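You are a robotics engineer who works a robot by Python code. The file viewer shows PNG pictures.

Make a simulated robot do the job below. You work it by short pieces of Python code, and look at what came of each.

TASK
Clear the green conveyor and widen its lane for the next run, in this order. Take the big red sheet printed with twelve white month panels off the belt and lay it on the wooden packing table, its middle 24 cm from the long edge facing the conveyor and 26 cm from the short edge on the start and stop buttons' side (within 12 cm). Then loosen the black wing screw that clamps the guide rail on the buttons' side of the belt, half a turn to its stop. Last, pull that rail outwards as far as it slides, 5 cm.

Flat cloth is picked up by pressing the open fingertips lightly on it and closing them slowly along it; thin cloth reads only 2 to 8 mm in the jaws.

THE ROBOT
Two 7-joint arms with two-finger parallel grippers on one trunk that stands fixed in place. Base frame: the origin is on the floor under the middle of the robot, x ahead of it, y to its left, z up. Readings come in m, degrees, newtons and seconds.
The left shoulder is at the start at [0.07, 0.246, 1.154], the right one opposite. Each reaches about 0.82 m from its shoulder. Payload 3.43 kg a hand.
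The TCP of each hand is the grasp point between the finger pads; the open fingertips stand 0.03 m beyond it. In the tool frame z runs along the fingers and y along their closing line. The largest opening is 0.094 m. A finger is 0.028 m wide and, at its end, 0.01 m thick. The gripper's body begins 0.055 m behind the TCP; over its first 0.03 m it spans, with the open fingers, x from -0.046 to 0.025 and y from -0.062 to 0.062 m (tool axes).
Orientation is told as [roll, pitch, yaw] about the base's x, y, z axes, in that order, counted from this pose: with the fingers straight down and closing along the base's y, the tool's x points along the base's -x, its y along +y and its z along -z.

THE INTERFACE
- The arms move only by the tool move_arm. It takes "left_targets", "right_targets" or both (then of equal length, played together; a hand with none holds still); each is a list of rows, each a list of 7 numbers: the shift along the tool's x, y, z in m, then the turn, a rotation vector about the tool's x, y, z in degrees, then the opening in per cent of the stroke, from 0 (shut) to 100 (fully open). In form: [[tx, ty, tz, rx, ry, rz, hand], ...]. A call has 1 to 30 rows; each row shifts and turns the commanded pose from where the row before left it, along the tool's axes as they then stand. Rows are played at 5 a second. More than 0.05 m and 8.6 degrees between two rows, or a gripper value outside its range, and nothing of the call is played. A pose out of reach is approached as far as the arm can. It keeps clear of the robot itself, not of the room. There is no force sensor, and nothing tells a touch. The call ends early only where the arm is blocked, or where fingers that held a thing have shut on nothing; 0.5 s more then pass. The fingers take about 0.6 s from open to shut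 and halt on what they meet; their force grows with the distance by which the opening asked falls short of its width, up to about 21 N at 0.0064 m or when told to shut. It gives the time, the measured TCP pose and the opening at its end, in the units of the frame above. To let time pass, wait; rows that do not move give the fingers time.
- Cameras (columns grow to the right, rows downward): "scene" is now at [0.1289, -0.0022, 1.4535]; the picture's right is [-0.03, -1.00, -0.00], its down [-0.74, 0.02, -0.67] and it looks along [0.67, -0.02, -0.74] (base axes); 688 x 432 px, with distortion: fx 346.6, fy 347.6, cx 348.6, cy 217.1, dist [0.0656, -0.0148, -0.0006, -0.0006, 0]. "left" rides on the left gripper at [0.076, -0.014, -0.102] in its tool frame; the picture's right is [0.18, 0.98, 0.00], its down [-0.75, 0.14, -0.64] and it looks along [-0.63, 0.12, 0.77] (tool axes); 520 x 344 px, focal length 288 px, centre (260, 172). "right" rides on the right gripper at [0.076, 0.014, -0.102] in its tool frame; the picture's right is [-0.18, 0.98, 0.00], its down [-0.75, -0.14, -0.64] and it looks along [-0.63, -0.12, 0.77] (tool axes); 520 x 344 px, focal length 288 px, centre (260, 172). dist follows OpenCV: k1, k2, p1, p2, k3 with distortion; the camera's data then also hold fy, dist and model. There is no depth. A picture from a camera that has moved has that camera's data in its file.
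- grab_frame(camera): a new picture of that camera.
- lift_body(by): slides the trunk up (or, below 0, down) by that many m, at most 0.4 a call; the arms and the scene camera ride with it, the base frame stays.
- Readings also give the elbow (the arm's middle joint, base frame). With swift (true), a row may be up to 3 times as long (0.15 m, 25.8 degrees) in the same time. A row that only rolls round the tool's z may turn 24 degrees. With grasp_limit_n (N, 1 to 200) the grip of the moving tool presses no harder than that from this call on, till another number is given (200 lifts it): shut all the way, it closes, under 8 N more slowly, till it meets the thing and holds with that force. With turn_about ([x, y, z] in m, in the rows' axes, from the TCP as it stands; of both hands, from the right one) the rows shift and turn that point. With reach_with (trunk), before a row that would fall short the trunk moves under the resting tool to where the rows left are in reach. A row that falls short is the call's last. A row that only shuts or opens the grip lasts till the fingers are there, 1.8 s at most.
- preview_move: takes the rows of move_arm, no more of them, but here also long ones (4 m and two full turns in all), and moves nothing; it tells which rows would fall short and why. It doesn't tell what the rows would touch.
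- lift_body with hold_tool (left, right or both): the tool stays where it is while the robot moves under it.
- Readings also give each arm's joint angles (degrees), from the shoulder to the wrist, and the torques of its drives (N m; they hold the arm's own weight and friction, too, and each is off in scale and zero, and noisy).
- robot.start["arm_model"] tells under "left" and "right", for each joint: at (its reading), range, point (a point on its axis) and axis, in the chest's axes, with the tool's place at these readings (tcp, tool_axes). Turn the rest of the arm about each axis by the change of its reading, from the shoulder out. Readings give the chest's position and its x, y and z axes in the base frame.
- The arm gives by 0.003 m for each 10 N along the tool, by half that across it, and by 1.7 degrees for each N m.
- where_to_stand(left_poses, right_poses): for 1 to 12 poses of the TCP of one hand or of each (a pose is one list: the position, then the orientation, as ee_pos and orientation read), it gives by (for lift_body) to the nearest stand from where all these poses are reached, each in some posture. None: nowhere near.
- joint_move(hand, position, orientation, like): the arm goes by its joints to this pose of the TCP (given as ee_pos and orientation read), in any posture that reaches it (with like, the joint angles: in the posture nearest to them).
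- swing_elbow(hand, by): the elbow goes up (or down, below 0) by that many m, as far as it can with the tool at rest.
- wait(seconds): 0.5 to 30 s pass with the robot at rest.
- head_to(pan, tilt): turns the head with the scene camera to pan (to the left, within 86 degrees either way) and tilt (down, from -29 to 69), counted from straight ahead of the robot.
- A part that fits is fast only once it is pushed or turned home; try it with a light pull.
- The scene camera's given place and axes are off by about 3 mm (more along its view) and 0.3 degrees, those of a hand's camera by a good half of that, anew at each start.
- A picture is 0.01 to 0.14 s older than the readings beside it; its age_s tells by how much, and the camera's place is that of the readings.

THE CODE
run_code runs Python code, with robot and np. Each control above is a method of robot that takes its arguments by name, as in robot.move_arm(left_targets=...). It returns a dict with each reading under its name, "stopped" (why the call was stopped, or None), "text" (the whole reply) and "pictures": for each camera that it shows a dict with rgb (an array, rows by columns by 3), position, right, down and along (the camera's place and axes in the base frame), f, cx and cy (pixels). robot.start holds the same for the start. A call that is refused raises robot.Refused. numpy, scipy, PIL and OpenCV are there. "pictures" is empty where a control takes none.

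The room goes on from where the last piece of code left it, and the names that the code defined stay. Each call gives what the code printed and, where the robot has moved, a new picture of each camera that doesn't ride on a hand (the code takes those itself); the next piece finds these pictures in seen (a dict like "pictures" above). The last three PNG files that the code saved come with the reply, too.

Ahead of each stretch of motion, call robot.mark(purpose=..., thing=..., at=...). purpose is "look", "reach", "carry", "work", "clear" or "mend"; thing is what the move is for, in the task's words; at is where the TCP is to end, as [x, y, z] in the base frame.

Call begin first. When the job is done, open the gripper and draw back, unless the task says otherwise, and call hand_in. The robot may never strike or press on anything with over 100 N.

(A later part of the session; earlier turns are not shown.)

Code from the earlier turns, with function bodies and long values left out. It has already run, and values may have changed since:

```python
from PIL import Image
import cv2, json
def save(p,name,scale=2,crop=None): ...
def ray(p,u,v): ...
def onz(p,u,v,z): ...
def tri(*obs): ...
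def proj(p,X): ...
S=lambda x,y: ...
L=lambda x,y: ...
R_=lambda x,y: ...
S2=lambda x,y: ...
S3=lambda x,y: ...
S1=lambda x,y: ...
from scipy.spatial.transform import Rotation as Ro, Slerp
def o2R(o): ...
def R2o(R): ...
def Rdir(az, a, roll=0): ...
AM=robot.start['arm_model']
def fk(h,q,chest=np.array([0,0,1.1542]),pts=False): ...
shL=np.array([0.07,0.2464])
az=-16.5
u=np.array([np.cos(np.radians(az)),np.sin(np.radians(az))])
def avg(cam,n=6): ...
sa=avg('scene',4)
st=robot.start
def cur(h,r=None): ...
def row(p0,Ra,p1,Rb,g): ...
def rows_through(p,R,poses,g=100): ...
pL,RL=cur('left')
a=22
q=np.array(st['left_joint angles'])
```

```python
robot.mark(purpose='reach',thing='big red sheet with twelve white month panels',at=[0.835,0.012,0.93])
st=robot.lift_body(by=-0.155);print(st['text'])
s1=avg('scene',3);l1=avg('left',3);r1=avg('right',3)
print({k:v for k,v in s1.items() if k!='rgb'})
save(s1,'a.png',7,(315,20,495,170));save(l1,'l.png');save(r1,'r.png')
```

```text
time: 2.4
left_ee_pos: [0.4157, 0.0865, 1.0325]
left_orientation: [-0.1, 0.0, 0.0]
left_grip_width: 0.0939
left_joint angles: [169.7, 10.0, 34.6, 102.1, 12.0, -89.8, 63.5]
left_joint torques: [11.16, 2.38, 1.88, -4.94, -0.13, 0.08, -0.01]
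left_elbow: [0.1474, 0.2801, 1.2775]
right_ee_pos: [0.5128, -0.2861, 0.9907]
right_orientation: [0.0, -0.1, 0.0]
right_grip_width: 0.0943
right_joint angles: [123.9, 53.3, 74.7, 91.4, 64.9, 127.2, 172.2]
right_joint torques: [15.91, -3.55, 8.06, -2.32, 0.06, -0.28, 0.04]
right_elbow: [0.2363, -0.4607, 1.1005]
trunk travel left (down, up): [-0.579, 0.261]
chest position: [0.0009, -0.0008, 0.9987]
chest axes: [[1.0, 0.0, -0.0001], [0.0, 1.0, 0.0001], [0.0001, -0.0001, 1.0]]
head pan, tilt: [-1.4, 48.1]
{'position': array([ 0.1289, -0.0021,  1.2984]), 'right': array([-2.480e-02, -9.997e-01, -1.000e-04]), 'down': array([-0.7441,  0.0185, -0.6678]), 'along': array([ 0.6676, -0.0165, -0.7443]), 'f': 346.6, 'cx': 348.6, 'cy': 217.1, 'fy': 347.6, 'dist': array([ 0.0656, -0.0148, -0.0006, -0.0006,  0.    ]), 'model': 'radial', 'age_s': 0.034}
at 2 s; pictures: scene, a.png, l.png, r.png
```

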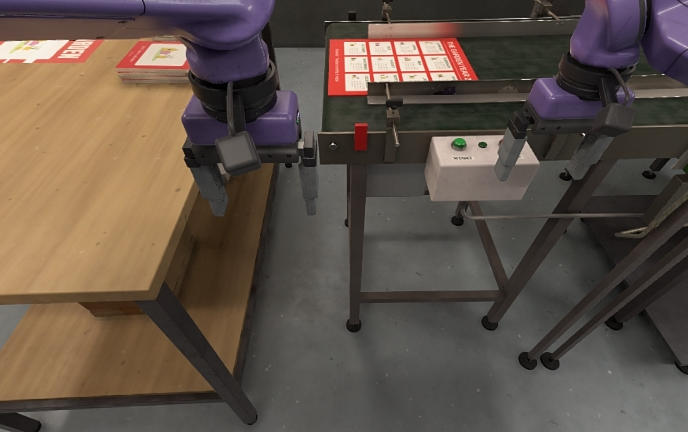

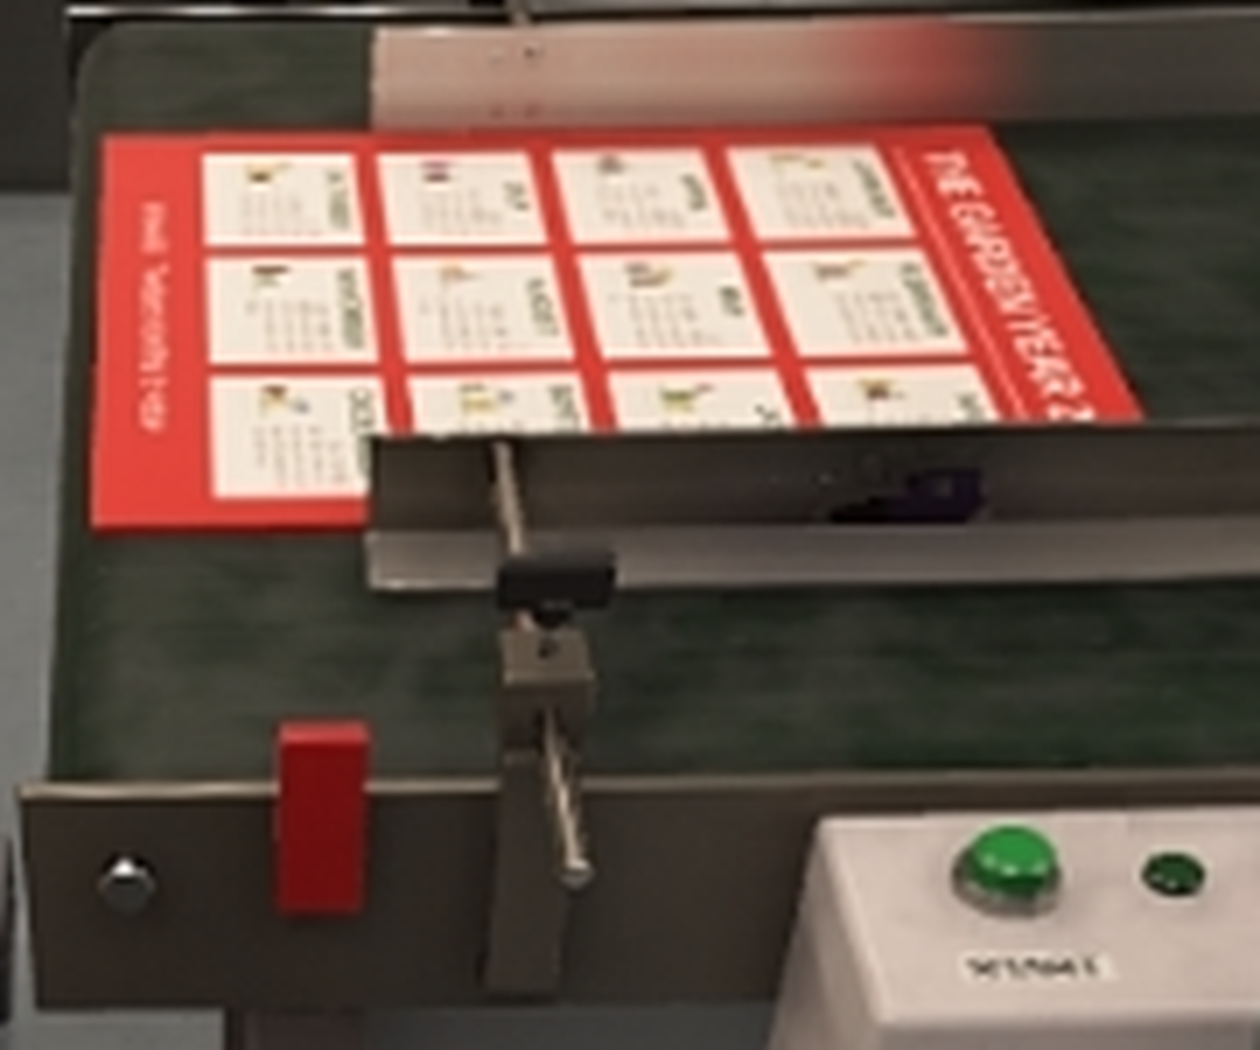

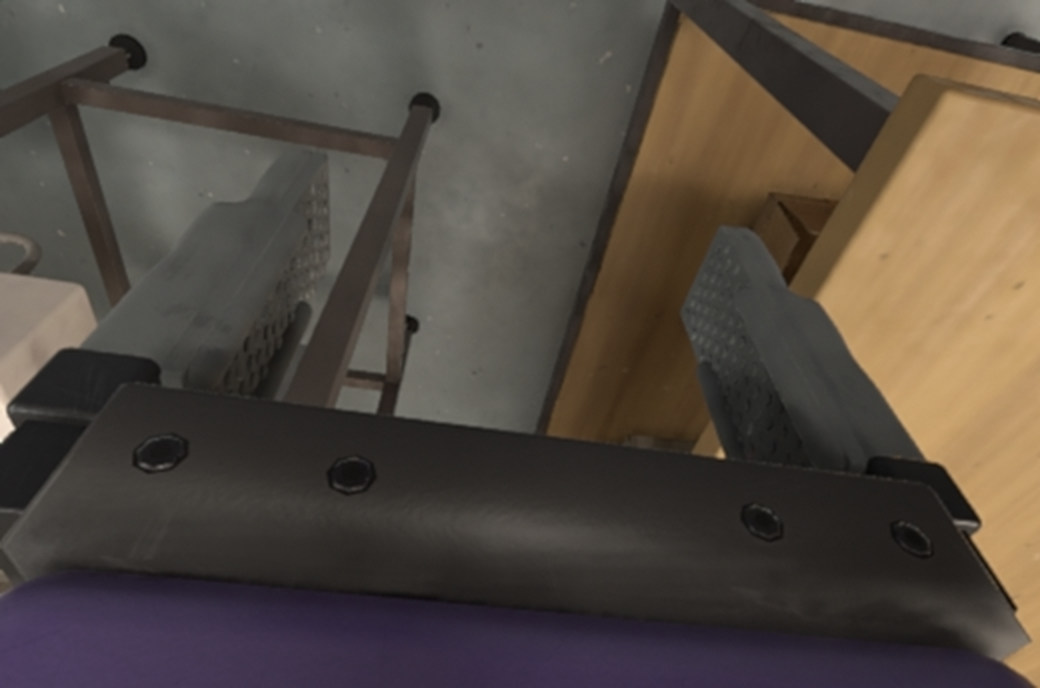

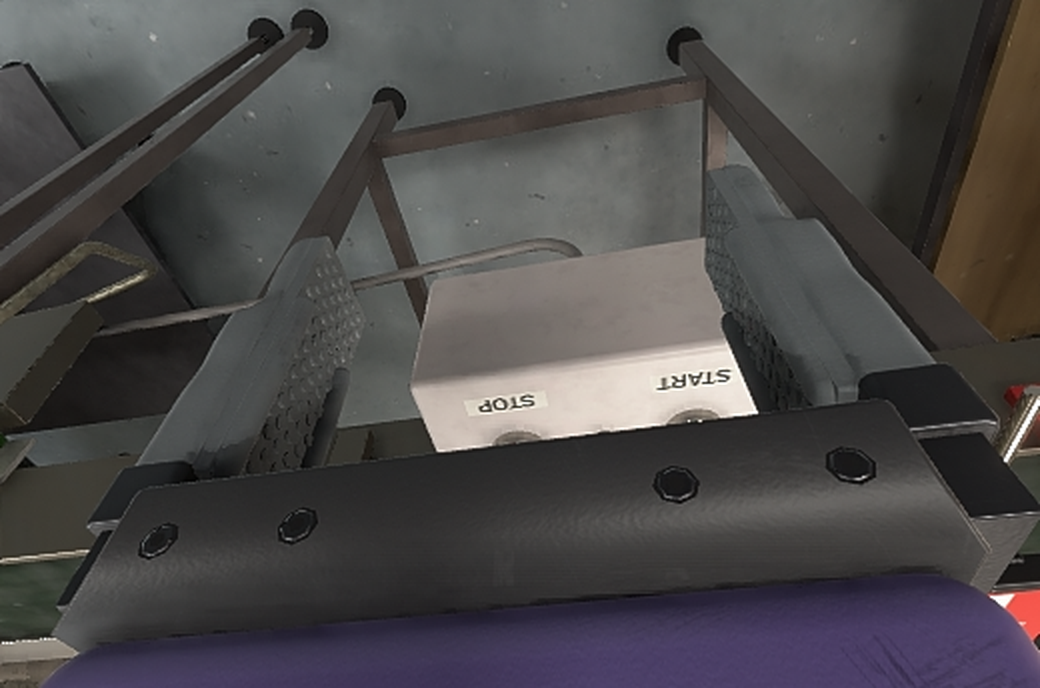

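```python
A=lambda x,y:(s1,315+x/7-.5,20+y/7-.5)
for n,o in dict(nl=(S2(86,577),A(92,525)),fl=(S2(90,102),A(104,136)),fr=(S2(990,95),A(987,127)),panel=(S2(205,544),A(213,497)),railtop=(S2(360,505),A(369,436)),railfoot=(S2(362,655),A(369,588)),
  railc=(S2(358,585),A(367,532)),frame=(S2(17,889),A(20,797)),framebot=(S2(35,1070),A(38,1009)),bolt=(S2(121,972),A(126,885)),refl=(S2(312,852),A(323,741)),wingL=(S2(477,700),A(498,560)),wingR=(S2(591,700),A(615,558)),
  wingbot=(S2(533,735),A(556,608)),block=(S2(528,800),A(549,682)),rodend=(S2(553,1012),A(576,875)),start=(S2(976,964),A(1011,853)),tc=(S1(565,1017),(s1,150,290))).items():
    print(n,tri(*o))
# plane sweep for sheet height
def rect(p,z,xr,yr,res=0.001):
    xs=np.arange(xr[1],xr[0],-res);ys=np.arange(yr[1],yr[0],-res)
    X,Y=np.meshgrid(xs,ys,indexing='ij');P=np.stack([X,Y,np.full_like(X,z)],-1).reshape(-1,3)
    uv=proj(p,P).astype(np.float32)
    return cv2.remap(p['rgb'],uv[0].reshape(X.shape),uv[1].reshape(X.shape),cv2.INTER_CUBIC)
def ncc(a,b):
    a=a[...,1].astype(float);b=b[...,1].astype(float);a-=a.mean();b-=b.mean();return (a*b).sum()/np.sqrt((a*a).sum()*(b*b).sum())
for xr in ((0.92,1.0),(1.03,1.12)):
    zs=np.arange(0.87,0.93,0.001);c=[ncc(rect(sa,z,xr,(-0.3,0.03)),rect(s1,z,xr,(-0.3,0.03))) for z in zs];print(xr,zs[np.argmax(c)],max(c))
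```

```text
nl (array([0.8491, 0.0266, 0.9025]), [0.0001, 0.0001])
fl (array([1.1504, 0.0269, 0.8995]), [0.001, 0.001])
fr (array([ 1.1415, -0.3226,  0.9008]), [0.0, 0.0])
panel (array([ 0.8647, -0.0119,  0.903 ]), [0.0002, 0.0002])
railtop (array([ 0.8408, -0.0595,  0.9346]), [0.0, 0.0])
railfoot (array([ 0.8035, -0.0588,  0.9062]), [0.0003, 0.0003])
railc (array([ 0.8429, -0.0602,  0.9024]), [0.0001, 0.0001])
frame (array([0.712 , 0.0454, 0.8968]), [0.0003, 0.0003])
framebot (array([0.7069, 0.0443, 0.8251]), [0.0001, 0.0001])
bolt (array([0.6961, 0.016 , 0.8781]), [0.0001, 0.0001])
refl (array([ 0.6963, -0.0387,  0.924 ]), [0.0002, 0.0002])
wingL (array([ 0.7026, -0.0824,  0.9721]), [0.0005, 0.0005])
wingR (array([ 0.7002, -0.1122,  0.9734]), [0.0002, 0.0002])
wingbot (array([ 0.7068, -0.0992,  0.9559]), [0.0006, 0.0006])
block (array([ 0.7001, -0.0985,  0.9383]), [0.0005, 0.0005])
rodend (array([ 0.628 , -0.0986,  0.9295]), [0.0003, 0.0003])
start (array([ 0.6653, -0.2214,  0.906 ]), [0.0004, 0.0004])
tc (array([0.3807, 0.2601, 0.8774]), [0.001, 0.001])
(0.92, 1.0) 0.901 0.9813765721273552
(1.03, 1.12) 0.901 0.9879849296512324
at 2 s; pictures: none, as the robot has not moved
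```

```python
pL,RL=cur('left');pR,RR=cur('right')
def tool_plane(p,u,v,ax,val,pos,R):
    o,d=ray(p,u,v);o=R.T@(o-pos);d=R.T@d;return (o+d*(val-o[ax])/d[ax]).round(4)
for n,(x,y),val in (('tipA',(720,227),.047),('tipB',(682,313),.047),('padlow',(699,364),.047),('step',(697,372),.047),('base',(726,458),.047),('basetop',(812,468),.047),('LtipA',(327,153),-.047),('LtipB',(330,259),-.047),('Lstep',(311,310),-.047)):
    print(n,tool_plane(l1,x/2-.5,y/2-.5,1,val,pL,RL))
for n,(x,y) in (('outertip',(750,230)),('stepin',(788,290)),('stepout',(818,302)),('b',(920,456))):
    print(n,[tool_plane(l1,x/2-.5,y/2-.5,0,v,pL,RL) for v in (0.011,0.014)])
save(s1,'a.png',7,(170,60,330,225));save(s1,'b.png',6,(485,20,665,190))
```

```text
tipA [0.0165 0.047  0.0265]
tipB [-0.0102  0.047   0.0259]
padlow [-0.0107  0.047   0.0054]
step [-0.0126  0.047   0.0045]
base [-0.013   0.047  -0.0225]
basetop [ 0.0089  0.047  -0.0419]
LtipA [ 0.0204 -0.047   0.0211]
LtipB [-0.0067 -0.047   0.0209]
Lstep [-0.0094 -0.047   0.0033]
outertip [array([0.011 , 0.0619, 0.0398]), array([0.014 , 0.0583, 0.0332])]
stepin [array([0.011 , 0.062 , 0.0108]), array([0.014 , 0.0584, 0.0056])]
stepout [array([0.011 , 0.0683, 0.0075]), array([0.014 , 0.0644, 0.0025])]
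b [array([ 0.011 ,  0.0677, -0.0381]), array([ 0.014 ,  0.0639, -0.0411])]
at 2 s; pictures: a.png, b.png
```

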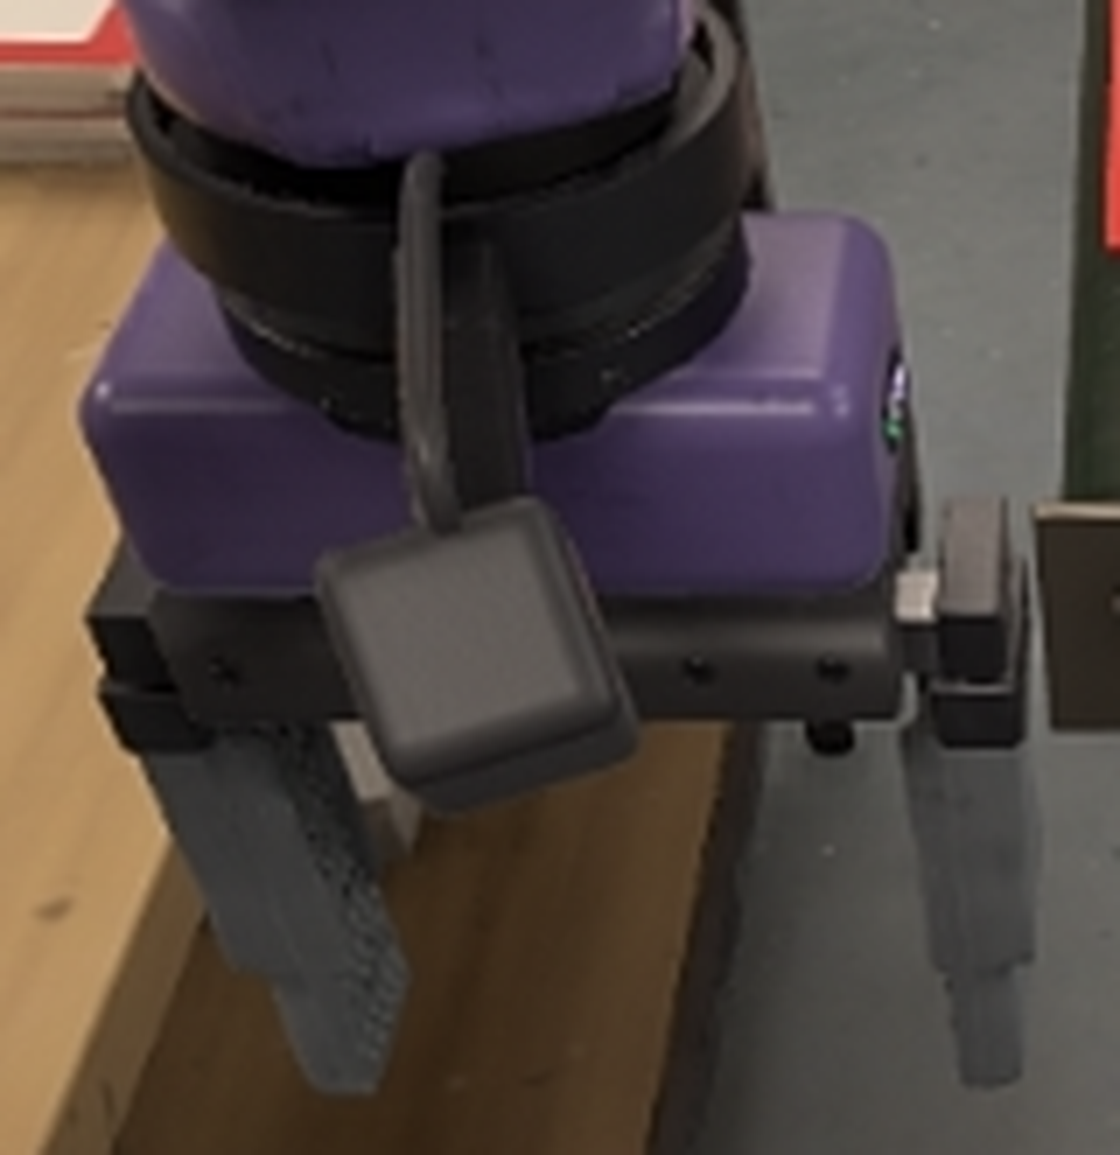

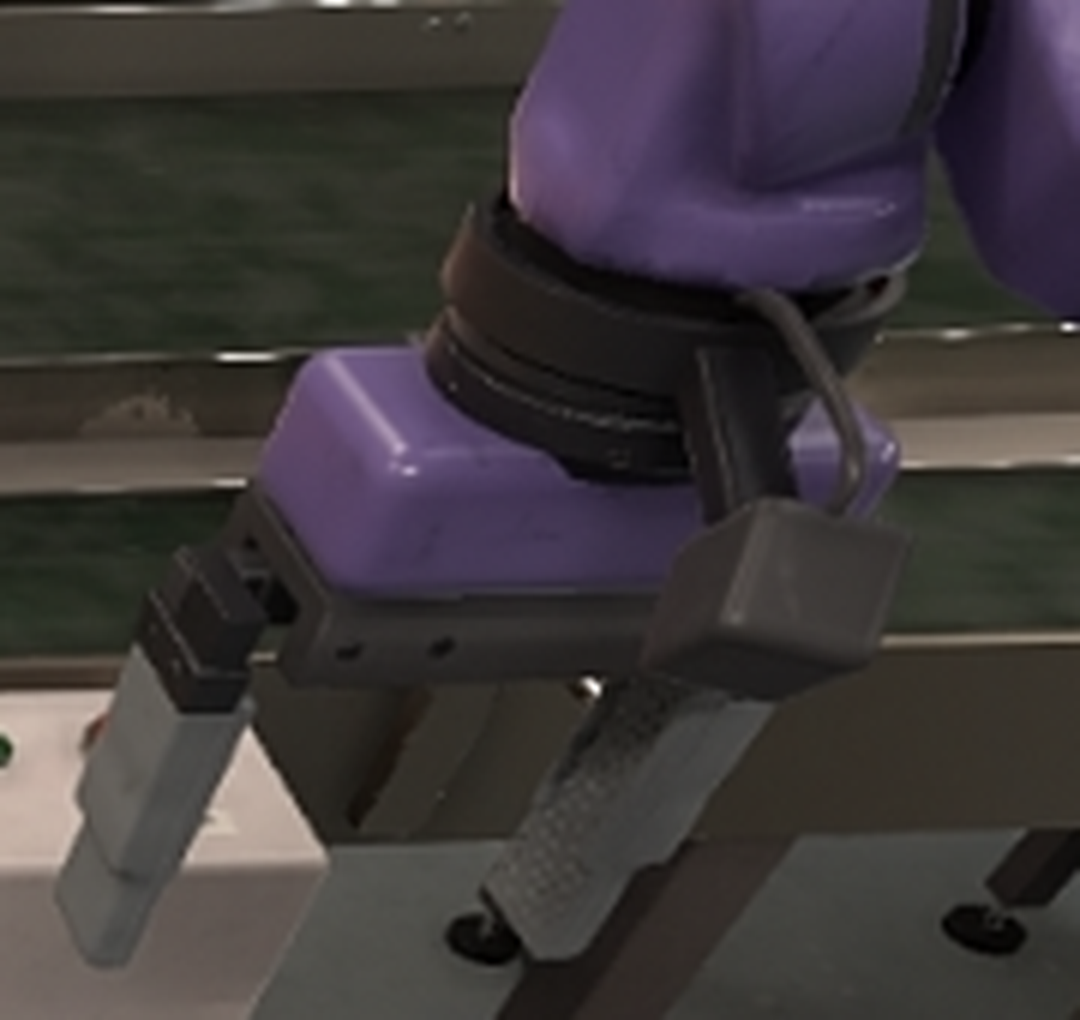

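```python
GA=lambda x,y:(s1,170+x/7-.5,60+y/7-.5);GB=lambda x,y:(s1,485+x/6-.5,20+y/6-.5)
for n,xy in dict(boxTL=(85,400),boxTR=(870,405),boxBL=(160,592),boxBR=(885,585),railBL=(190,720),railBR=(897,717)).items(): print(n,tool_plane(*GA(*xy),0,0.025,pL,RL))
for n,xy in dict(tipRo=(1022,1085),tipRi=(963,1085),tipLi=(377,1093),tipLo=(313,1090),stepR=(1035,965),carR=(1022,745),carRi=(940,745)).items(): print(n,tool_plane(*GA(*xy),0,0.014,pL,RL))
for z in (-0.10,-0.105): print('far',tool_plane(*GA(860,212),2,z,pL,RL),tool_plane(*GB(315,350),2,z,pR,RR),tool_plane(*GB(400,462),2,z,pR,RR))
for n,xy in dict(ringL=(128,115),ringR=(762,70),r2R=(750,270)).items(): print(n,tool_plane(*GA(*xy),0,0.0,pL,RL))
for n,xy in dict(a=(250,482),b=(335,597),c=(292,683),d=(218,550)).items(): print(n,tool_plane(*GB(*xy),1,0.047,pR,RR))
```

```text
boxTL [ 0.025   0.0437 -0.1027]
boxTR [ 0.025  -0.0487 -0.1016]
boxBL [ 0.025   0.0444 -0.0753]
boxBR [ 0.025  -0.0474 -0.0755]
railBL [ 0.025   0.0474 -0.0547]
railBR [ 0.025  -0.0465 -0.0539]
tipRo [ 0.014  -0.0567  0.0328]
tipRi [ 0.014  -0.047   0.0325]
tipLi [0.014  0.0486 0.0317]
tipLo [0.014  0.0585 0.0307]
stepR [ 0.014  -0.0608  0.0048]
carR [ 0.014  -0.0621 -0.0396]
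carRi [ 0.014  -0.0503 -0.0398]
far [-0.0239 -0.0435 -0.1   ] [-0.022   0.0462 -0.1   ] [ 0.0212  0.0466 -0.1   ]
far [-0.0145 -0.0448 -0.105 ] [-0.0123  0.0519 -0.105 ] [ 0.0299  0.0523 -0.105 ]
ringL [ 0.      0.0376 -0.1249]
ringR [ 0.     -0.0377 -0.1304]
r2R [ 0.     -0.0322 -0.1052]
a [-0.0235  0.047  -0.0708]
b [ 0.0219  0.047  -0.072 ]
c [ 0.0215  0.047  -0.0518]
d [-0.0246  0.047  -0.0542]
at 2 s; pictures: none, as the robot has not moved
```

```python
def chest(r=None): return np.array((r or st)['chest position'])
def ik_step(h,q,p,R,ch,it=60):
    q=np.array(q,float);rg=np.array(AM[h]['range'])
    for k in range(it):
        p0,Ra=fk(h,q,ch);e=np.r_[p-p0,0.2*Ro.from_matrix(R@Ra.T).as_rotvec()]
        if np.linalg.norm(e)<2e-4:break
        J=np.zeros((6,7))
        for i in range(7):
            dq=q.copy();dq[i]+=0.05;p1,Rb=fk(h,dq,ch);J[:,i]=np.r_[p1-p0,0.2*Ro.from_matrix(Rb@Ra.T).as_rotvec()]/np.radians(0.05)
        for _ in range(2):
            d=np.degrees(J.T@np.linalg.solve(J@J.T+1e-4*np.eye(6),e))
            bad=((q+d>rg[:,1])|(q+d<rg[:,0]))
            if not bad.any():break
            J[:,bad]=0
        q=np.clip(q+d*min(1,8/np.abs(d).max()),rg[:,0],rg[:,1])
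    return q,np.linalg.norm(e)
for r_start in (180,-180):
    q=np.array(st['left_joint angles']);print('from',r_start)
    for t in np.linspace(0,1,21)[1:]:
        p=pL+(np.array([0.82,0.02,0.95])-pL)*t
        q,e=ik_step('left',q,p,Rdir(-15*t,90+(14-90)*t,r_start+(15-r_start)*t),chest())
        if round(t*20)%4==0:print(q.round(0),round(e,4))
    for t in np.linspace(0,1,11)[1:]:
        q,e=ik_step('left',q,np.array([0.82,0.02+0.06*t,0.95-0.05*t]),Rdir(-15,14,15-105*t),chest())
    print('G',q.round(0),round(e,4))
```

```text
from 180
[168.  -2.  26.  97.   7. -68.  79.] 0.0
[163. -12.  18.  92.   8. -45.  96.] 0.0
[154. -20.  10.  85.  15. -23. 113.] 0.0
[138. -22.   4.  72.  23.  -4. 125.] 0.0
[115. -13.  14.  46.  24.  10. 129.] 0.0001
G [ 94.  15.  72.  53.  17.  23. 170.] 0.0001
from -180
[158.  14.  42.  97. -15. -76.  27.] 0.0
[146.  16.  47.  92. -43. -64.  -8.] 0.0
[134.  15.  50.  85. -70. -51. -43.] 0.0
[124.   9.  47.  72. -98. -34. -72.] 0.0
[ 109.   -2.   41.   46. -134.  -18.  -88.] 0.0
G [  84.   17.   91.   53. -150.  -27.  -17.] 0.0
at 2 s; pictures: none, as the robot has not moved
```

```python
CMD={'left':cur('left'),'right':cur('right')}
def mkrows(h,poses,start=None):
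    p,R=start or CMD[h];out=[]
    for p1,R1,g in poses:
        out.append(row(p,R,p1,R1,g));p,R=np.array(p1,float),R1
    return out
def prev(h,poses):
    rows=mkrows(h,poses);a=np.array(rows)
    print(len(rows),'rows max',np.linalg.norm(a[:,:3],axis=1).max().round(4),np.linalg.norm(a[:,3:6],axis=1).max().round(2))
    r=robot.preview_move(**{h+'_targets':rows});print(r['text']);return 'every row' in r['text']
def show(h):
    print('t',st['time'],'stopped',st['stopped'],'chest',st['chest position'])
    for k in ('ee_pos','orientation','grip_width','joint angles','joint torques','elbow'):print(' ',k,st[h+'_'+k])
    print('  cmd',CMD[h][0].round(4),R2o(CMD[h][1]).round(1))
def go(h,poses,**kw):
    global st
    st=robot.move_arm(**{h+'_targets':mkrows(h,poses)},**kw)
    CMD[h]=(np.array(poses[-1][0],float),poses[-1][1]);show(h)
    if st['stopped']:print(st['text'])
p_start=pL.copy()
def appr(t):
    p=p_start+(np.array([0.81,0.025,0.985])-p_start)*np.array([t,t,t**3])
    return (p,Rdir(-9*t,90+(15-90)*t,180+(20-180)*t),100)
ts=np.linspace(0,1,25)[1:]
if prev('left',[appr(t) for t in ts]):
    go('left',[appr(t) for t in ts[:14]])
    s2=avg('scene',2);l2=avg('left',2)
    save(s2,'a.png',6,(220,0,420,160));save(l2,'l.png')
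```

```text
24 rows max 0.0176 7.27
left hand would fall short: row 19, 20, 21, 22, 23, 24 (row 19: the arm would meet the robot's body; short by 0.017 m and 7.0 degrees; another posture of the arm reaches the last pose; with reach_with the robot looks for a place from which the rows are in reach)
at 2 s; pictures: scene
```

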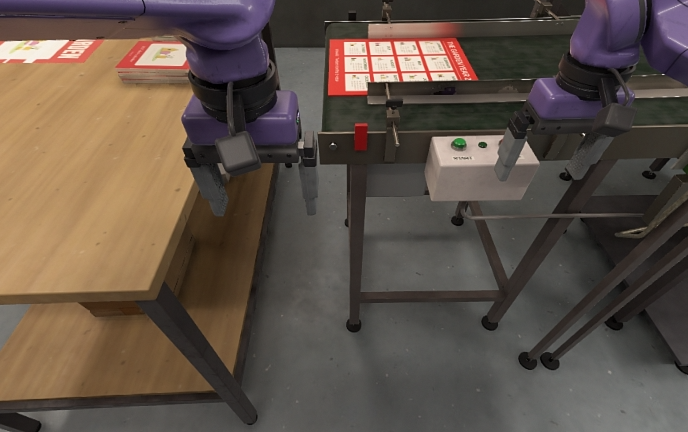

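```python
from scipy.optimize import least_squares
def ik_fix(h,p,R,q0,fix,ch=None):
    ch=chest() if ch is None else ch
    def f(q):
        p0,Ra=fk(h,q,ch);return np.r_[p-p0,0.2*Ro.from_matrix(R@Ra.T).as_rotvec(),[1e-4*(q[i]-v) for i,v in fix.items()]]
    r=least_squares(f,q0);return r.x,np.linalg.norm(r.fun[:6])
ct=np.array([-0.014,0.058,0.03])
def cpose(c,az,a,rho): 
    R=Rdir(az,a,rho);return np.array(c)-R@ct,R
keys=dict(hover=(np.array([0.81,0.025,0.985]),Rdir(-9,15,20)),d0=cpose([0.858,-0.033,0.901],-7,14,20),d1=cpose([0.862,0.018,0.901],-7,14,20),G=(np.array([0.855,0.065,0.905]),Rdir(-13,12,90)),
  T=(np.array([0.5,0.65,0.92]),Rdir(-13,35,90)),T2=(np.array([0.5,0.65,0.92]),Rdir(20,35,90)))
for n,(p,R) in keys.items():
    print(n,p.round(3),'wrist',np.linalg.norm(p-0.19*R[:,2]-chest()-[0.0698,0.2464,0]).round(4))
    for q3 in (20,50,80):
        for sg in (1,-1):
            best=None
            for q5,q7 in ((0,120),(90,90),(-90,-60),(-150,-60),(150,-60),(-60,150)):
                q,e=ik_fix('left',p,R,[100,0,q3,40,q5,20*sg,q7],{2:q3})
                if e<5e-4 and q[5]*sg>0 and q[3]>11: best=(q+180)%360-180;break
            print('   ',None if best is None else best.round(0))
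```

```text
hover [0.81  0.025 0.985] wrist 0.5912
    [120. -11.  20.  50.  59.  17.  84.]
    [ 120.  -11.   20.   50. -112.  -17.  -87.]
    [111.   1.  50.  50.  44.  30.  60.]
    [ 111.    1.   50.   50. -121.  -30. -104.]
    [98.  7. 80. 50. 26. 41. 40.]
    [  98.    7.   80.   50. -133.  -41. -119.]
d0 [0.843 0.019 0.94 ] wrist 0.6239
    [100. -15.  20.  22.  82.  17.  56.]
    [ 101.  -15.   20.   22.  -90.  -17. -116.]
    [ 97. -10.  50.  22.  54.  24.  49.]
    [  97.  -10.   50.   22. -114.  -24. -119.]
    [91. -8. 80. 22. 31. 28. 38.]
    [  91.   -8.   80.   22. -135.  -28. -128.]
d1 [0.847 0.07  0.94 ] wrist 0.613
    [107.  -9.  20.  35.  58.  14.  81.]
    [ 107.   -9.   20.   35. -115.  -14.  -92.]
    [101.  -0.  50.  35.  43.  23.  60.]
    [ 101.   -0.   50.   35. -126.  -23. -108.]
    [92.  4. 80. 35. 27. 29. 41.]
    [  92.    4.   80.   35. -138.  -29. -124.]
G [0.855 0.065 0.905] wrist 0.6213
    [98. -8. 20. 26. 20.  7. 48.]
    [  98.   -8.   20.   26. -156.   -7. -129.]
    [94. -2. 50. 26. 33. 11.  3.]
    [  94.   -2.   50.   26. -142.  -11. -172.]
    [ 87.   1.  80.  26.  29.  15. -26.]
    [  87.    1.   80.   26. -144.  -15.  161.]
T [0.5  0.65 0.92] wrist 0.5207
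    [-174.   61.  -37.   79.  173.   47.  179.]
    [-174.   61.  -37.   79.   18.  -47.   23.]
    [-174.   61.  -37.   79.  173.   47.  179.]
    [150. 105.  50.  79. -53. -72.  70.]
    [ 109.  100.   80.   79.  103.   63. -151.]
    [109. 100.  80.  79. -43. -63.  63.]
T2 [0.5  0.65 0.92] wrist 0.4521
    [-174.   50.  -39.   99.  121.    7.  -82.]
    [-174.   50.  -39.   99.  -56.   -7.  101.]
    [-174.   50.  -39.   99.  120.    7.  -82.]
    [-174.   50.  -39.   99.  -56.   -7.  101.]
    [109. 105.  80.  99.  56.  54. -85.]
    [ -97. -178.   80.   99. -180. -103.   49.]
at 2 s; pictures: none, as the robot has not moved
```

```python
def jpath(h,q0,q1,pe,Re,n,g=100):
    # joint-space line, corrected so that it starts at the commanded pose and ends at (pe,Re)
    ps,Rs=CMD[h];a=fk(h,q0,chest());b=fk(h,q1,chest())
    d0,d1=ps-a[0],pe-b[0];w0=Ro.from_matrix(Rs@a[1].T).as_rotvec();w1=Ro.from_matrix(Re@b[1].T).as_rotvec()
    out=[]
    for t in np.linspace(0,1,n+1)[1:]:
        p,R=fk(h,q0+(q1-q0)*t,chest())
        R=Ro.from_matrix(Ro.from_rotvec(w0*(1-t)+w1*t).as_matrix()@R).as_matrix()
        out.append((p+d0*(1-t)+d1*t,R,g))
    return out
def aar(R):
    z=R[:,2];az=np.degrees(np.arctan2(z[1],z[0]));a=np.degrees(np.arcsin(-z[2]));M=Rdir(az,a).T@R
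    return np.round([az,a,np.degrees(np.arctan2(M[1,0],M[0,0]))],1)
q0=np.array(st['left_joint angles']);q1,e=ik_fix('left',*keys['hover'],[111,1,50,50,44,30,60],{2:55})
path=jpath('left',q0,q1,*keys['hover'],22)
for p,R,g in path:print(p.round(3),aar(R))
prev('left',path+[(*keys[k],100) for k in ('d0','d1','G')])
```

```text
[0.43  0.061 1.031] [-82.8  83.5  94.7]
[0.444 0.035 1.031] [-81.8  77.1  92.9]
[0.459 0.011 1.033] [-80.6  70.8  91. ]
[ 0.475 -0.011  1.036] [-79.3  64.6  88.9]
[ 0.492 -0.032  1.041] [-77.8  58.5  86.7]
[ 0.509 -0.051  1.047] [-76.1  52.6  84.3]
[ 0.528 -0.067  1.053] [-74.1  46.8  81.8]
[ 0.547 -0.081  1.06 ] [-71.8  41.3  79. ]
[ 0.567 -0.092  1.067] [-69.2  36.   76. ]
[ 0.589 -0.1    1.073] [-66.4  31.   72.7]
[ 0.61  -0.104  1.078] [-63.2  26.4  69.2]
[ 0.632 -0.106  1.082] [-59.6  22.2  65.4]
[ 0.655 -0.104  1.084] [-55.7  18.5  61.4]
[ 0.677 -0.099  1.085] [-51.4  15.4  57.1]
[ 0.699 -0.091  1.083] [-46.8  12.8  52.5]
[ 0.72  -0.081  1.078] [-41.9  10.9  47.8]
[ 0.74  -0.068  1.07 ] [-36.7   9.7  43. ]
[ 0.759 -0.052  1.059] [-31.4   9.3  38.1]
[ 0.776 -0.035  1.045] [-25.8   9.6  33.3]
[ 0.79  -0.016  1.028] [-20.2  10.7  28.6]
[0.801 0.004 1.008] [-14.6  12.5  24.2]
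[0.81  0.025 0.985] [-9. 15. 20.]
25 rows max 0.056 71.58
every row is in reach
at 2 s; pictures: scene
```

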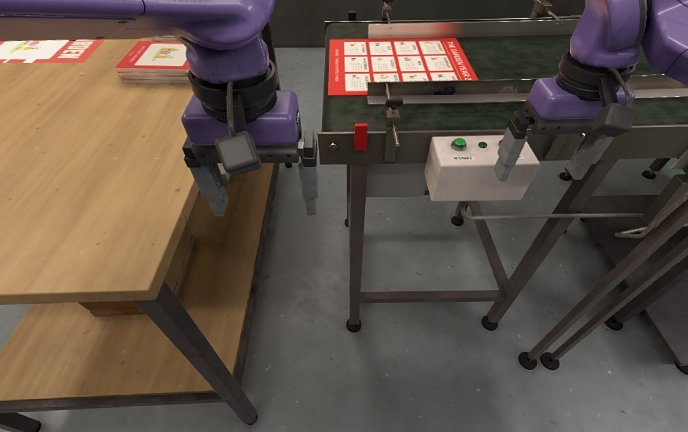

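```python
if prev('left',path):
    go('left',path)
    s2=avg('scene',2);l2=avg('left',3);r2=avg('right',2)
    save(s2,'a.png',6,(220,0,420,160));save(l2,'l.png',2.5)
```

```text
22 rows max 0.0322 8.13
every row is in reach
t 7.3 stopped None chest [0.0008, -0.0008, 0.9985]
  ee_pos [0.8086, 0.0249, 0.9819]
  orientation [-51.8, 65.2, 116.6]
  grip_width 0.0939
  joint angles [117.1, -5.3, 32.8, 50.1, 52.4, 23.2, 73.9]
  joint torques [23.22, 1.75, 2.15, -5.53, -0.22, 0.1, -0.03]
  elbow [0.3376, 0.2036, 1.1053]
  cmd [0.81  0.025 0.985] [-51.9  65.2 116.4]
at 7 s; pictures: scene, a.png, l.png
```

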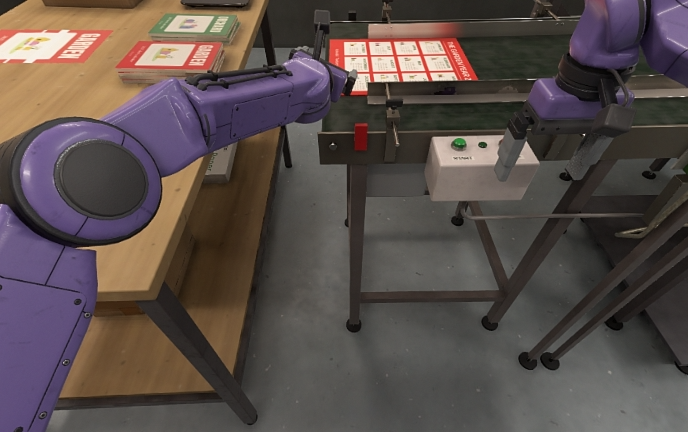

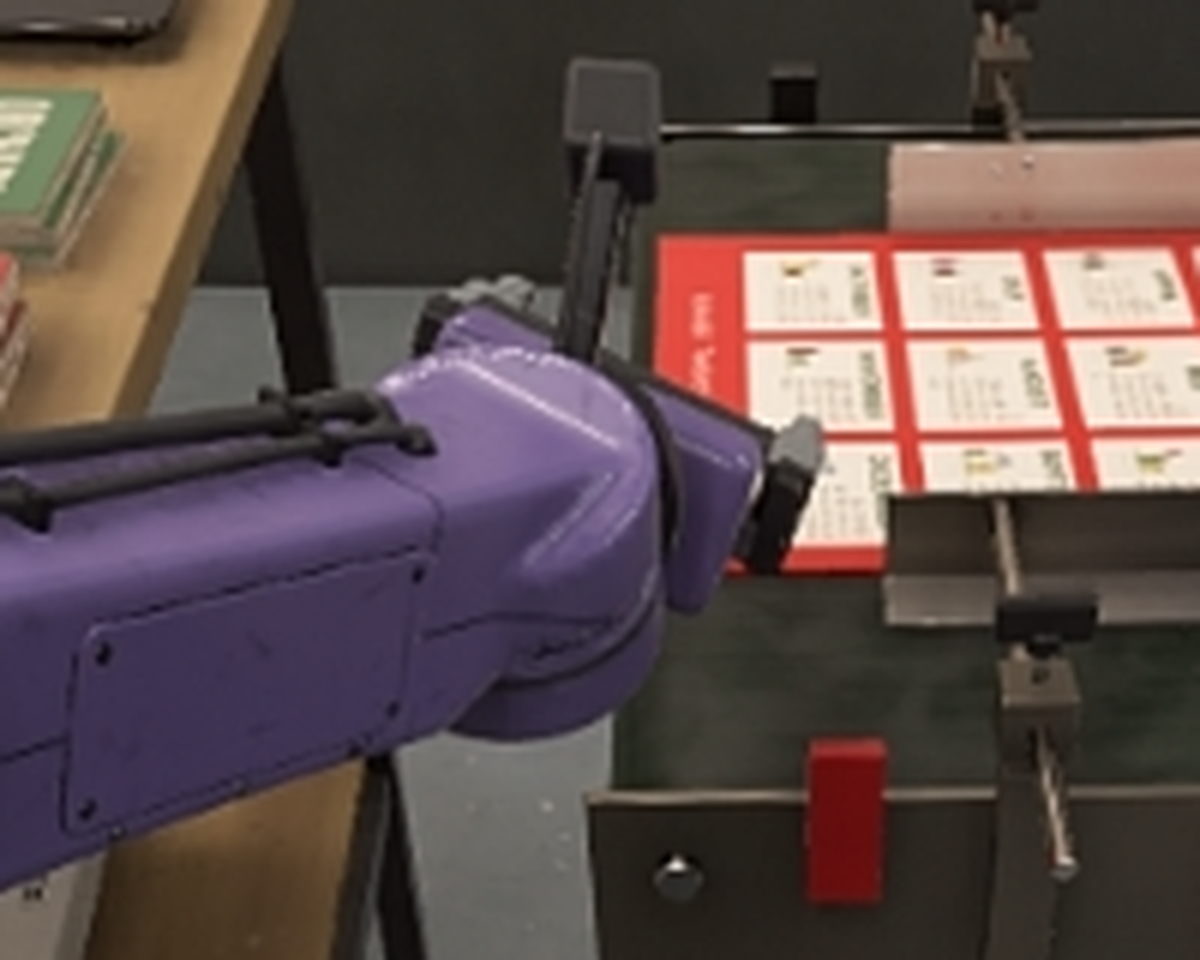

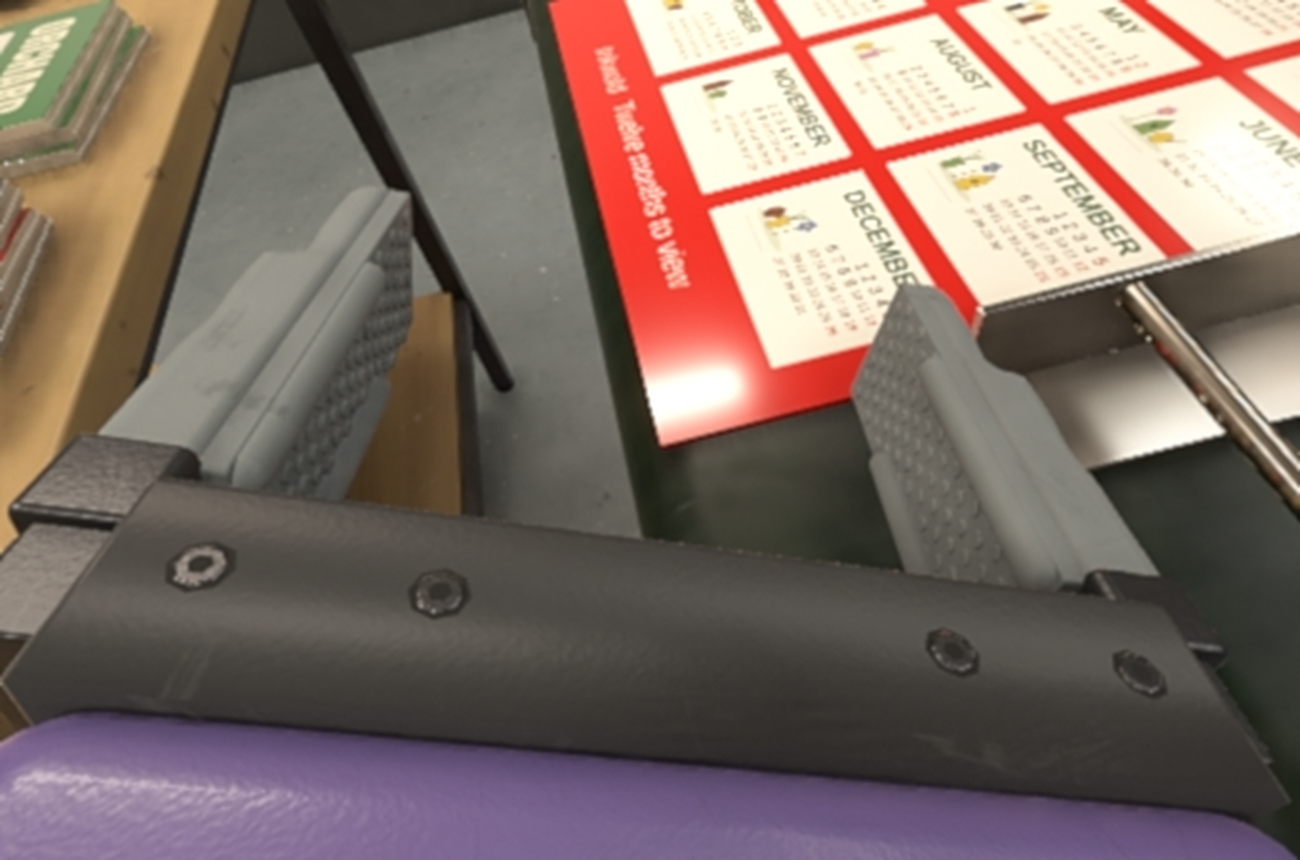

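```python
L2=lambda x,y:(l2,x/2.5-.5,y/2.5-.5)
print(tri(S2(86,577),A(92,525),L2(661,445)))
print(tri(S2(205,544),A(213,497),L2(771,368)))
print(tri(S2(201,399),A(211,378),L2(709,209)))
print('railtop',tri(S2(360,505),A(369,436),L2(981,313)))
print('railfoot',tri(S2(362,655),A(369,588),L2(1090,471)))
for xr in ((0.93,1.0),(0.98,1.05)):
    zs=np.arange(0.88,0.92,0.001);c=[ncc(rect(l2,z,xr,(-0.15,0.02)),rect(s1,z,xr,(-0.15,0.02))) for z in zs];print(xr,zs[np.argmax(c)],max(c))
print(onz(*L2(661,445),.901),onz(*L2(551,3),.901),onz(*L2(850,398),.901))
print(l2['position'],onz(*L2(637,500),.878),onz(*L2(590,250),.878))
save(l2,'a.png',9,(230,110,370,220));save(r2,'r.png',2)
Image.fromarray(np.hstack([rect(l2,.901,(0.8,1.08),(-0.15,0.06),.0004),rect(s1,.901,(0.8,1.08),(-0.15,0.06),.0004)])).save('b.png')
```

```text
(array([0.8597, 0.0273, 0.8958]), [0.0011, 0.0009, 0.0006])
(array([ 0.8783, -0.0128,  0.895 ]), [0.002, 0.0007, 0.0019])
(array([ 0.9678, -0.0135,  0.8913]), [0.0032, 0.0003, 0.0033])
railtop (array([ 0.8473, -0.0611,  0.9323]), [0.0022, 0.0013, 0.0035])
railfoot (array([ 0.7992, -0.0627,  0.9142]), [0.0055, 0.0068, 0.0123])
(0.93, 1.0) 0.914 0.7328976229607114
(0.98, 1.05) 0.904 0.6710691804745924
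[0.85651827 0.02772366 0.901     ] [1.16840492 0.0263037  0.901     ] [ 0.8558827  -0.03246698  0.901     ]
[0.7294 0.0267 1.0854] [0.85320188 0.04015609 0.878     ] [0.9824778  0.03692258 0.878     ]
at 7 s; pictures: a.png, r.png, b.png
```

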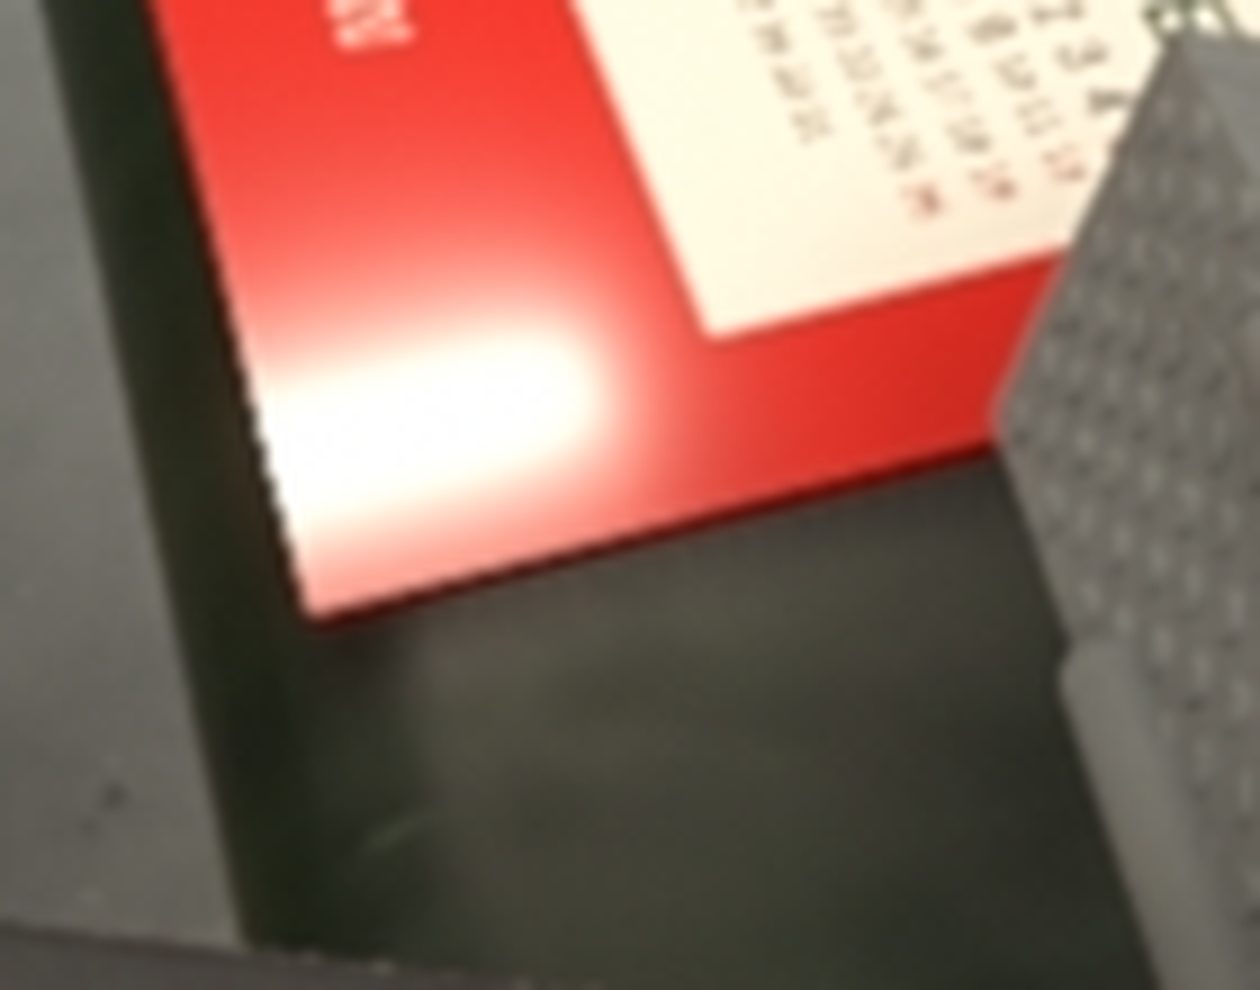

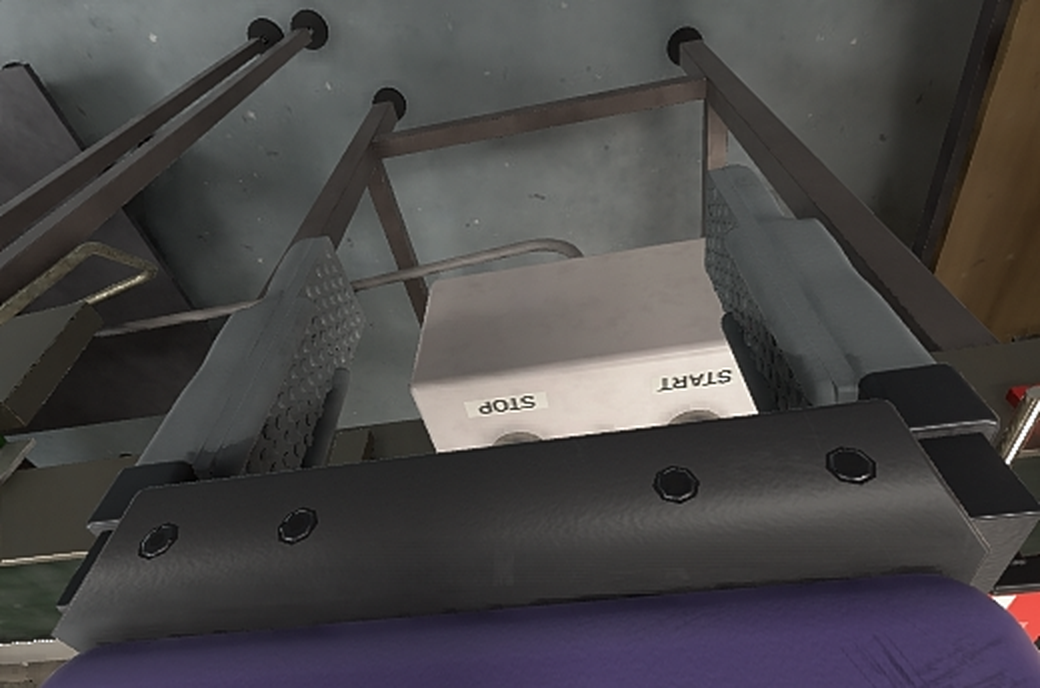

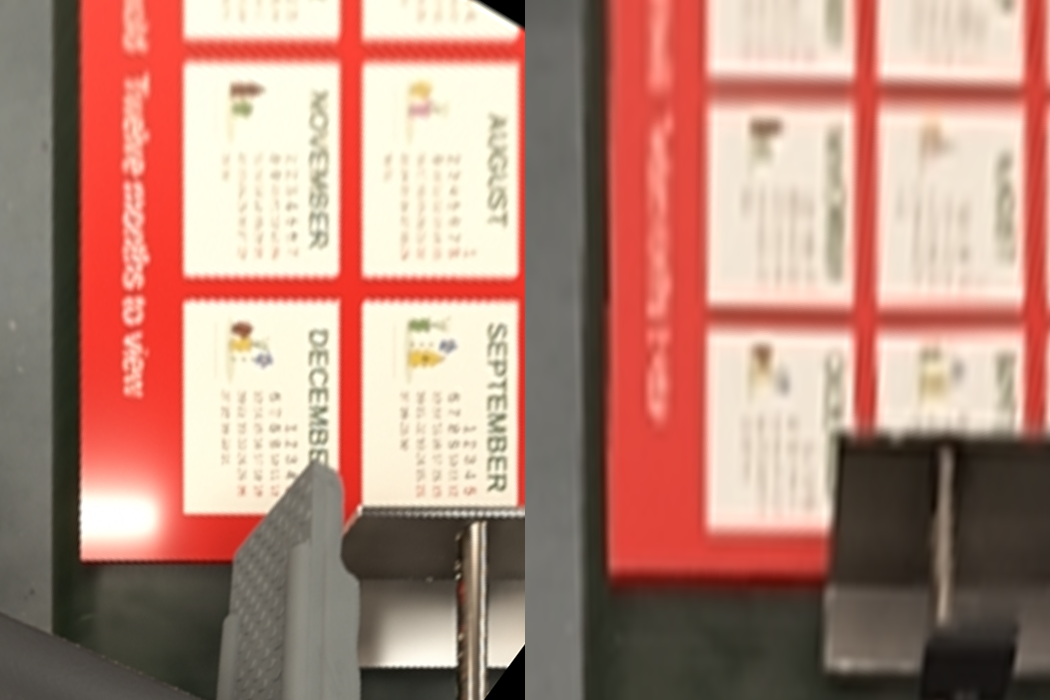

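```python
def panel_corners(p,z=.901,xr=(0.83,1.2),yr=(-0.33,0.05),res=.0005):
    im=rect(p,z,xr,yr,res).astype(float);g=im[...,1];m=((g>135)&(im[...,0]>170)).astype(np.uint8)
    m=cv2.morphologyEx(m,cv2.MORPH_CLOSE,np.ones((5,5),np.uint8))
    n,lab,stt,cen=cv2.connectedComponentsWithStats(m);out={}
    red=im[...,0]-im[...,1]
    for i in range(1,n):
        x,y,w,h,ar=stt[i]
        if not(0.05<w*res<0.072 and 0.075<h*res<0.097):continue
        def edge(prof,c):
            seg=prof[c-7:c+8];d=np.abs(np.diff(seg));d=np.clip(d-0.3*d.max(),0,None);return c-7+0.5+(d*np.arange(len(d))).sum()/d.sum()
        try:
            pr=np.median(red[y+h//4:y+3*h//4],0);pc=np.median(red[:,x+w//8:x+5*w//8],1)
            l,r_,t,b=edge(pr,x),edge(pr,x+w),edge(pc,y),edge(pc,y+h)
        except Exception as e: continue
        X=xr[1]-res*(t+b)/2;Y=yr[1]-res*(l+r_)/2
        out[(int(round((X-0.912)/0.093)),int(round((-0.044-Y)/0.069)))]=(proj(p,[X,Y,z]),X,Y)
    return out
PC={n:panel_corners(p) for n,p in dict(sa=sa,s1=s1,l2=l2).items()}
for n in PC:
    print(n)
    for k in sorted(PC[n]):print('  ',k,np.round(PC[n][k][1:],4))
save(l2,'a.png',7,(90,60,200,200));save(l2,'b.png',7,(320,100,470,250))
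```

```text
code18:11: RuntimeWarning: invalid value encountered in scalar divide
  seg=prof[c-7:c+8];d=np.abs(np.diff(seg));d=np.clip(d-0.3*d.max(),0,None);return c-7+0.5+(d*np.arange(len(d))).sum()/d.sum()
Traceback (most recent call last):
  File "code18", line 19, in <module>
    PC={n:panel_corners(p) for n,p in dict(sa=sa,s1=s1,l2=l2).items()}
          ~~~~~~~~~~~~~^^^
  File "code18", line 17, in panel_corners
    out[(int(round((X-0.912)/0.093)),int(round((-0.044-Y)/0.069)))]=(proj(p,[X,Y,z]),X,Y)
             ~~~~~^^^^^^^^^^^^^^^^^
ValueError: cannot convert float NaN to integer
at 7 s; pictures: none, as the robot has not moved
```

```python
def match(pa,pb,X,Y,z=.901,hw=0.02,sr=0.022,res=.0004):
    f=lambda im:cv2.GaussianBlur((im[...,0].astype(np.float32)-im[...,1]),(0,0),3)
    T=f(rect(pa,z,(X-hw,X+hw),(Y-hw,Y+hw),res));I=f(rect(pb,z,(X-hw-sr,X+hw+sr),(Y-hw-sr,Y+hw+sr),res))
    c=cv2.matchTemplate(I,T,cv2.TM_CCOEFF_NORMED);i,j=np.unravel_index(c.argmax(),c.shape)
    return X+sr-i*res,Y+sr-j*res,c.max()
feats=[(0.85,0.027),(0.867,-0.012)]+[(x,y) for x in (0.953,1.045) for y in (-0.012,-0.076,-0.144,-0.21)]
OB=[]
for X,Y in feats:
    hw=0.012 if X<0.9 else 0.018
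    a=match(sa,s1,X,Y,hw=hw);b=match(sa,l2,X,Y,hw=hw);print(X,Y,np.round(a,4),np.round(b,4))
    if b[2]>0.9 or X<0.86:OB.append([proj(sa,[X,Y,.901]),proj(s1,[*a[:2],.901]),proj(l2,[*b[:2],.901])])
save(l2,'a.png',7,(90,60,200,200));save(l2,'b.png',7,(320,100,470,250))
```

```text
0.85 0.027 [0.8496 0.027  0.9992] [0.852  0.0286 0.886 ]
0.867 -0.012 [ 0.8682 -0.0128  0.9963] [ 0.8762 -0.016   0.8683]
0.953 -0.012 [ 0.9522 -0.0128  0.9899] [ 0.9638 -0.014   0.9549]
0.953 -0.076 [ 0.9526 -0.0764  0.9864] [ 0.9646 -0.0804  0.9642]
0.953 -0.144 [ 0.953  -0.1448  0.9934] [ 0.965  -0.1524  0.9655]
0.953 -0.21 [ 0.9522 -0.2104  0.9907] [ 0.9654 -0.2216  0.9608]
1.045 -0.012 [ 1.0454 -0.0128  0.9977] [ 1.0618 -0.0136  0.9636]
1.045 -0.076 [ 1.0454 -0.0768  0.9954] [ 1.0622 -0.0808  0.9615]
1.045 -0.144 [ 1.0442 -0.1448  0.9946] [ 1.0242 -0.152   0.8113]
1.045 -0.21 [ 1.0454 -0.2104  0.9953] [ 1.0666 -0.212   1.    ]
at 7 s; pictures: a.png, b.png
```

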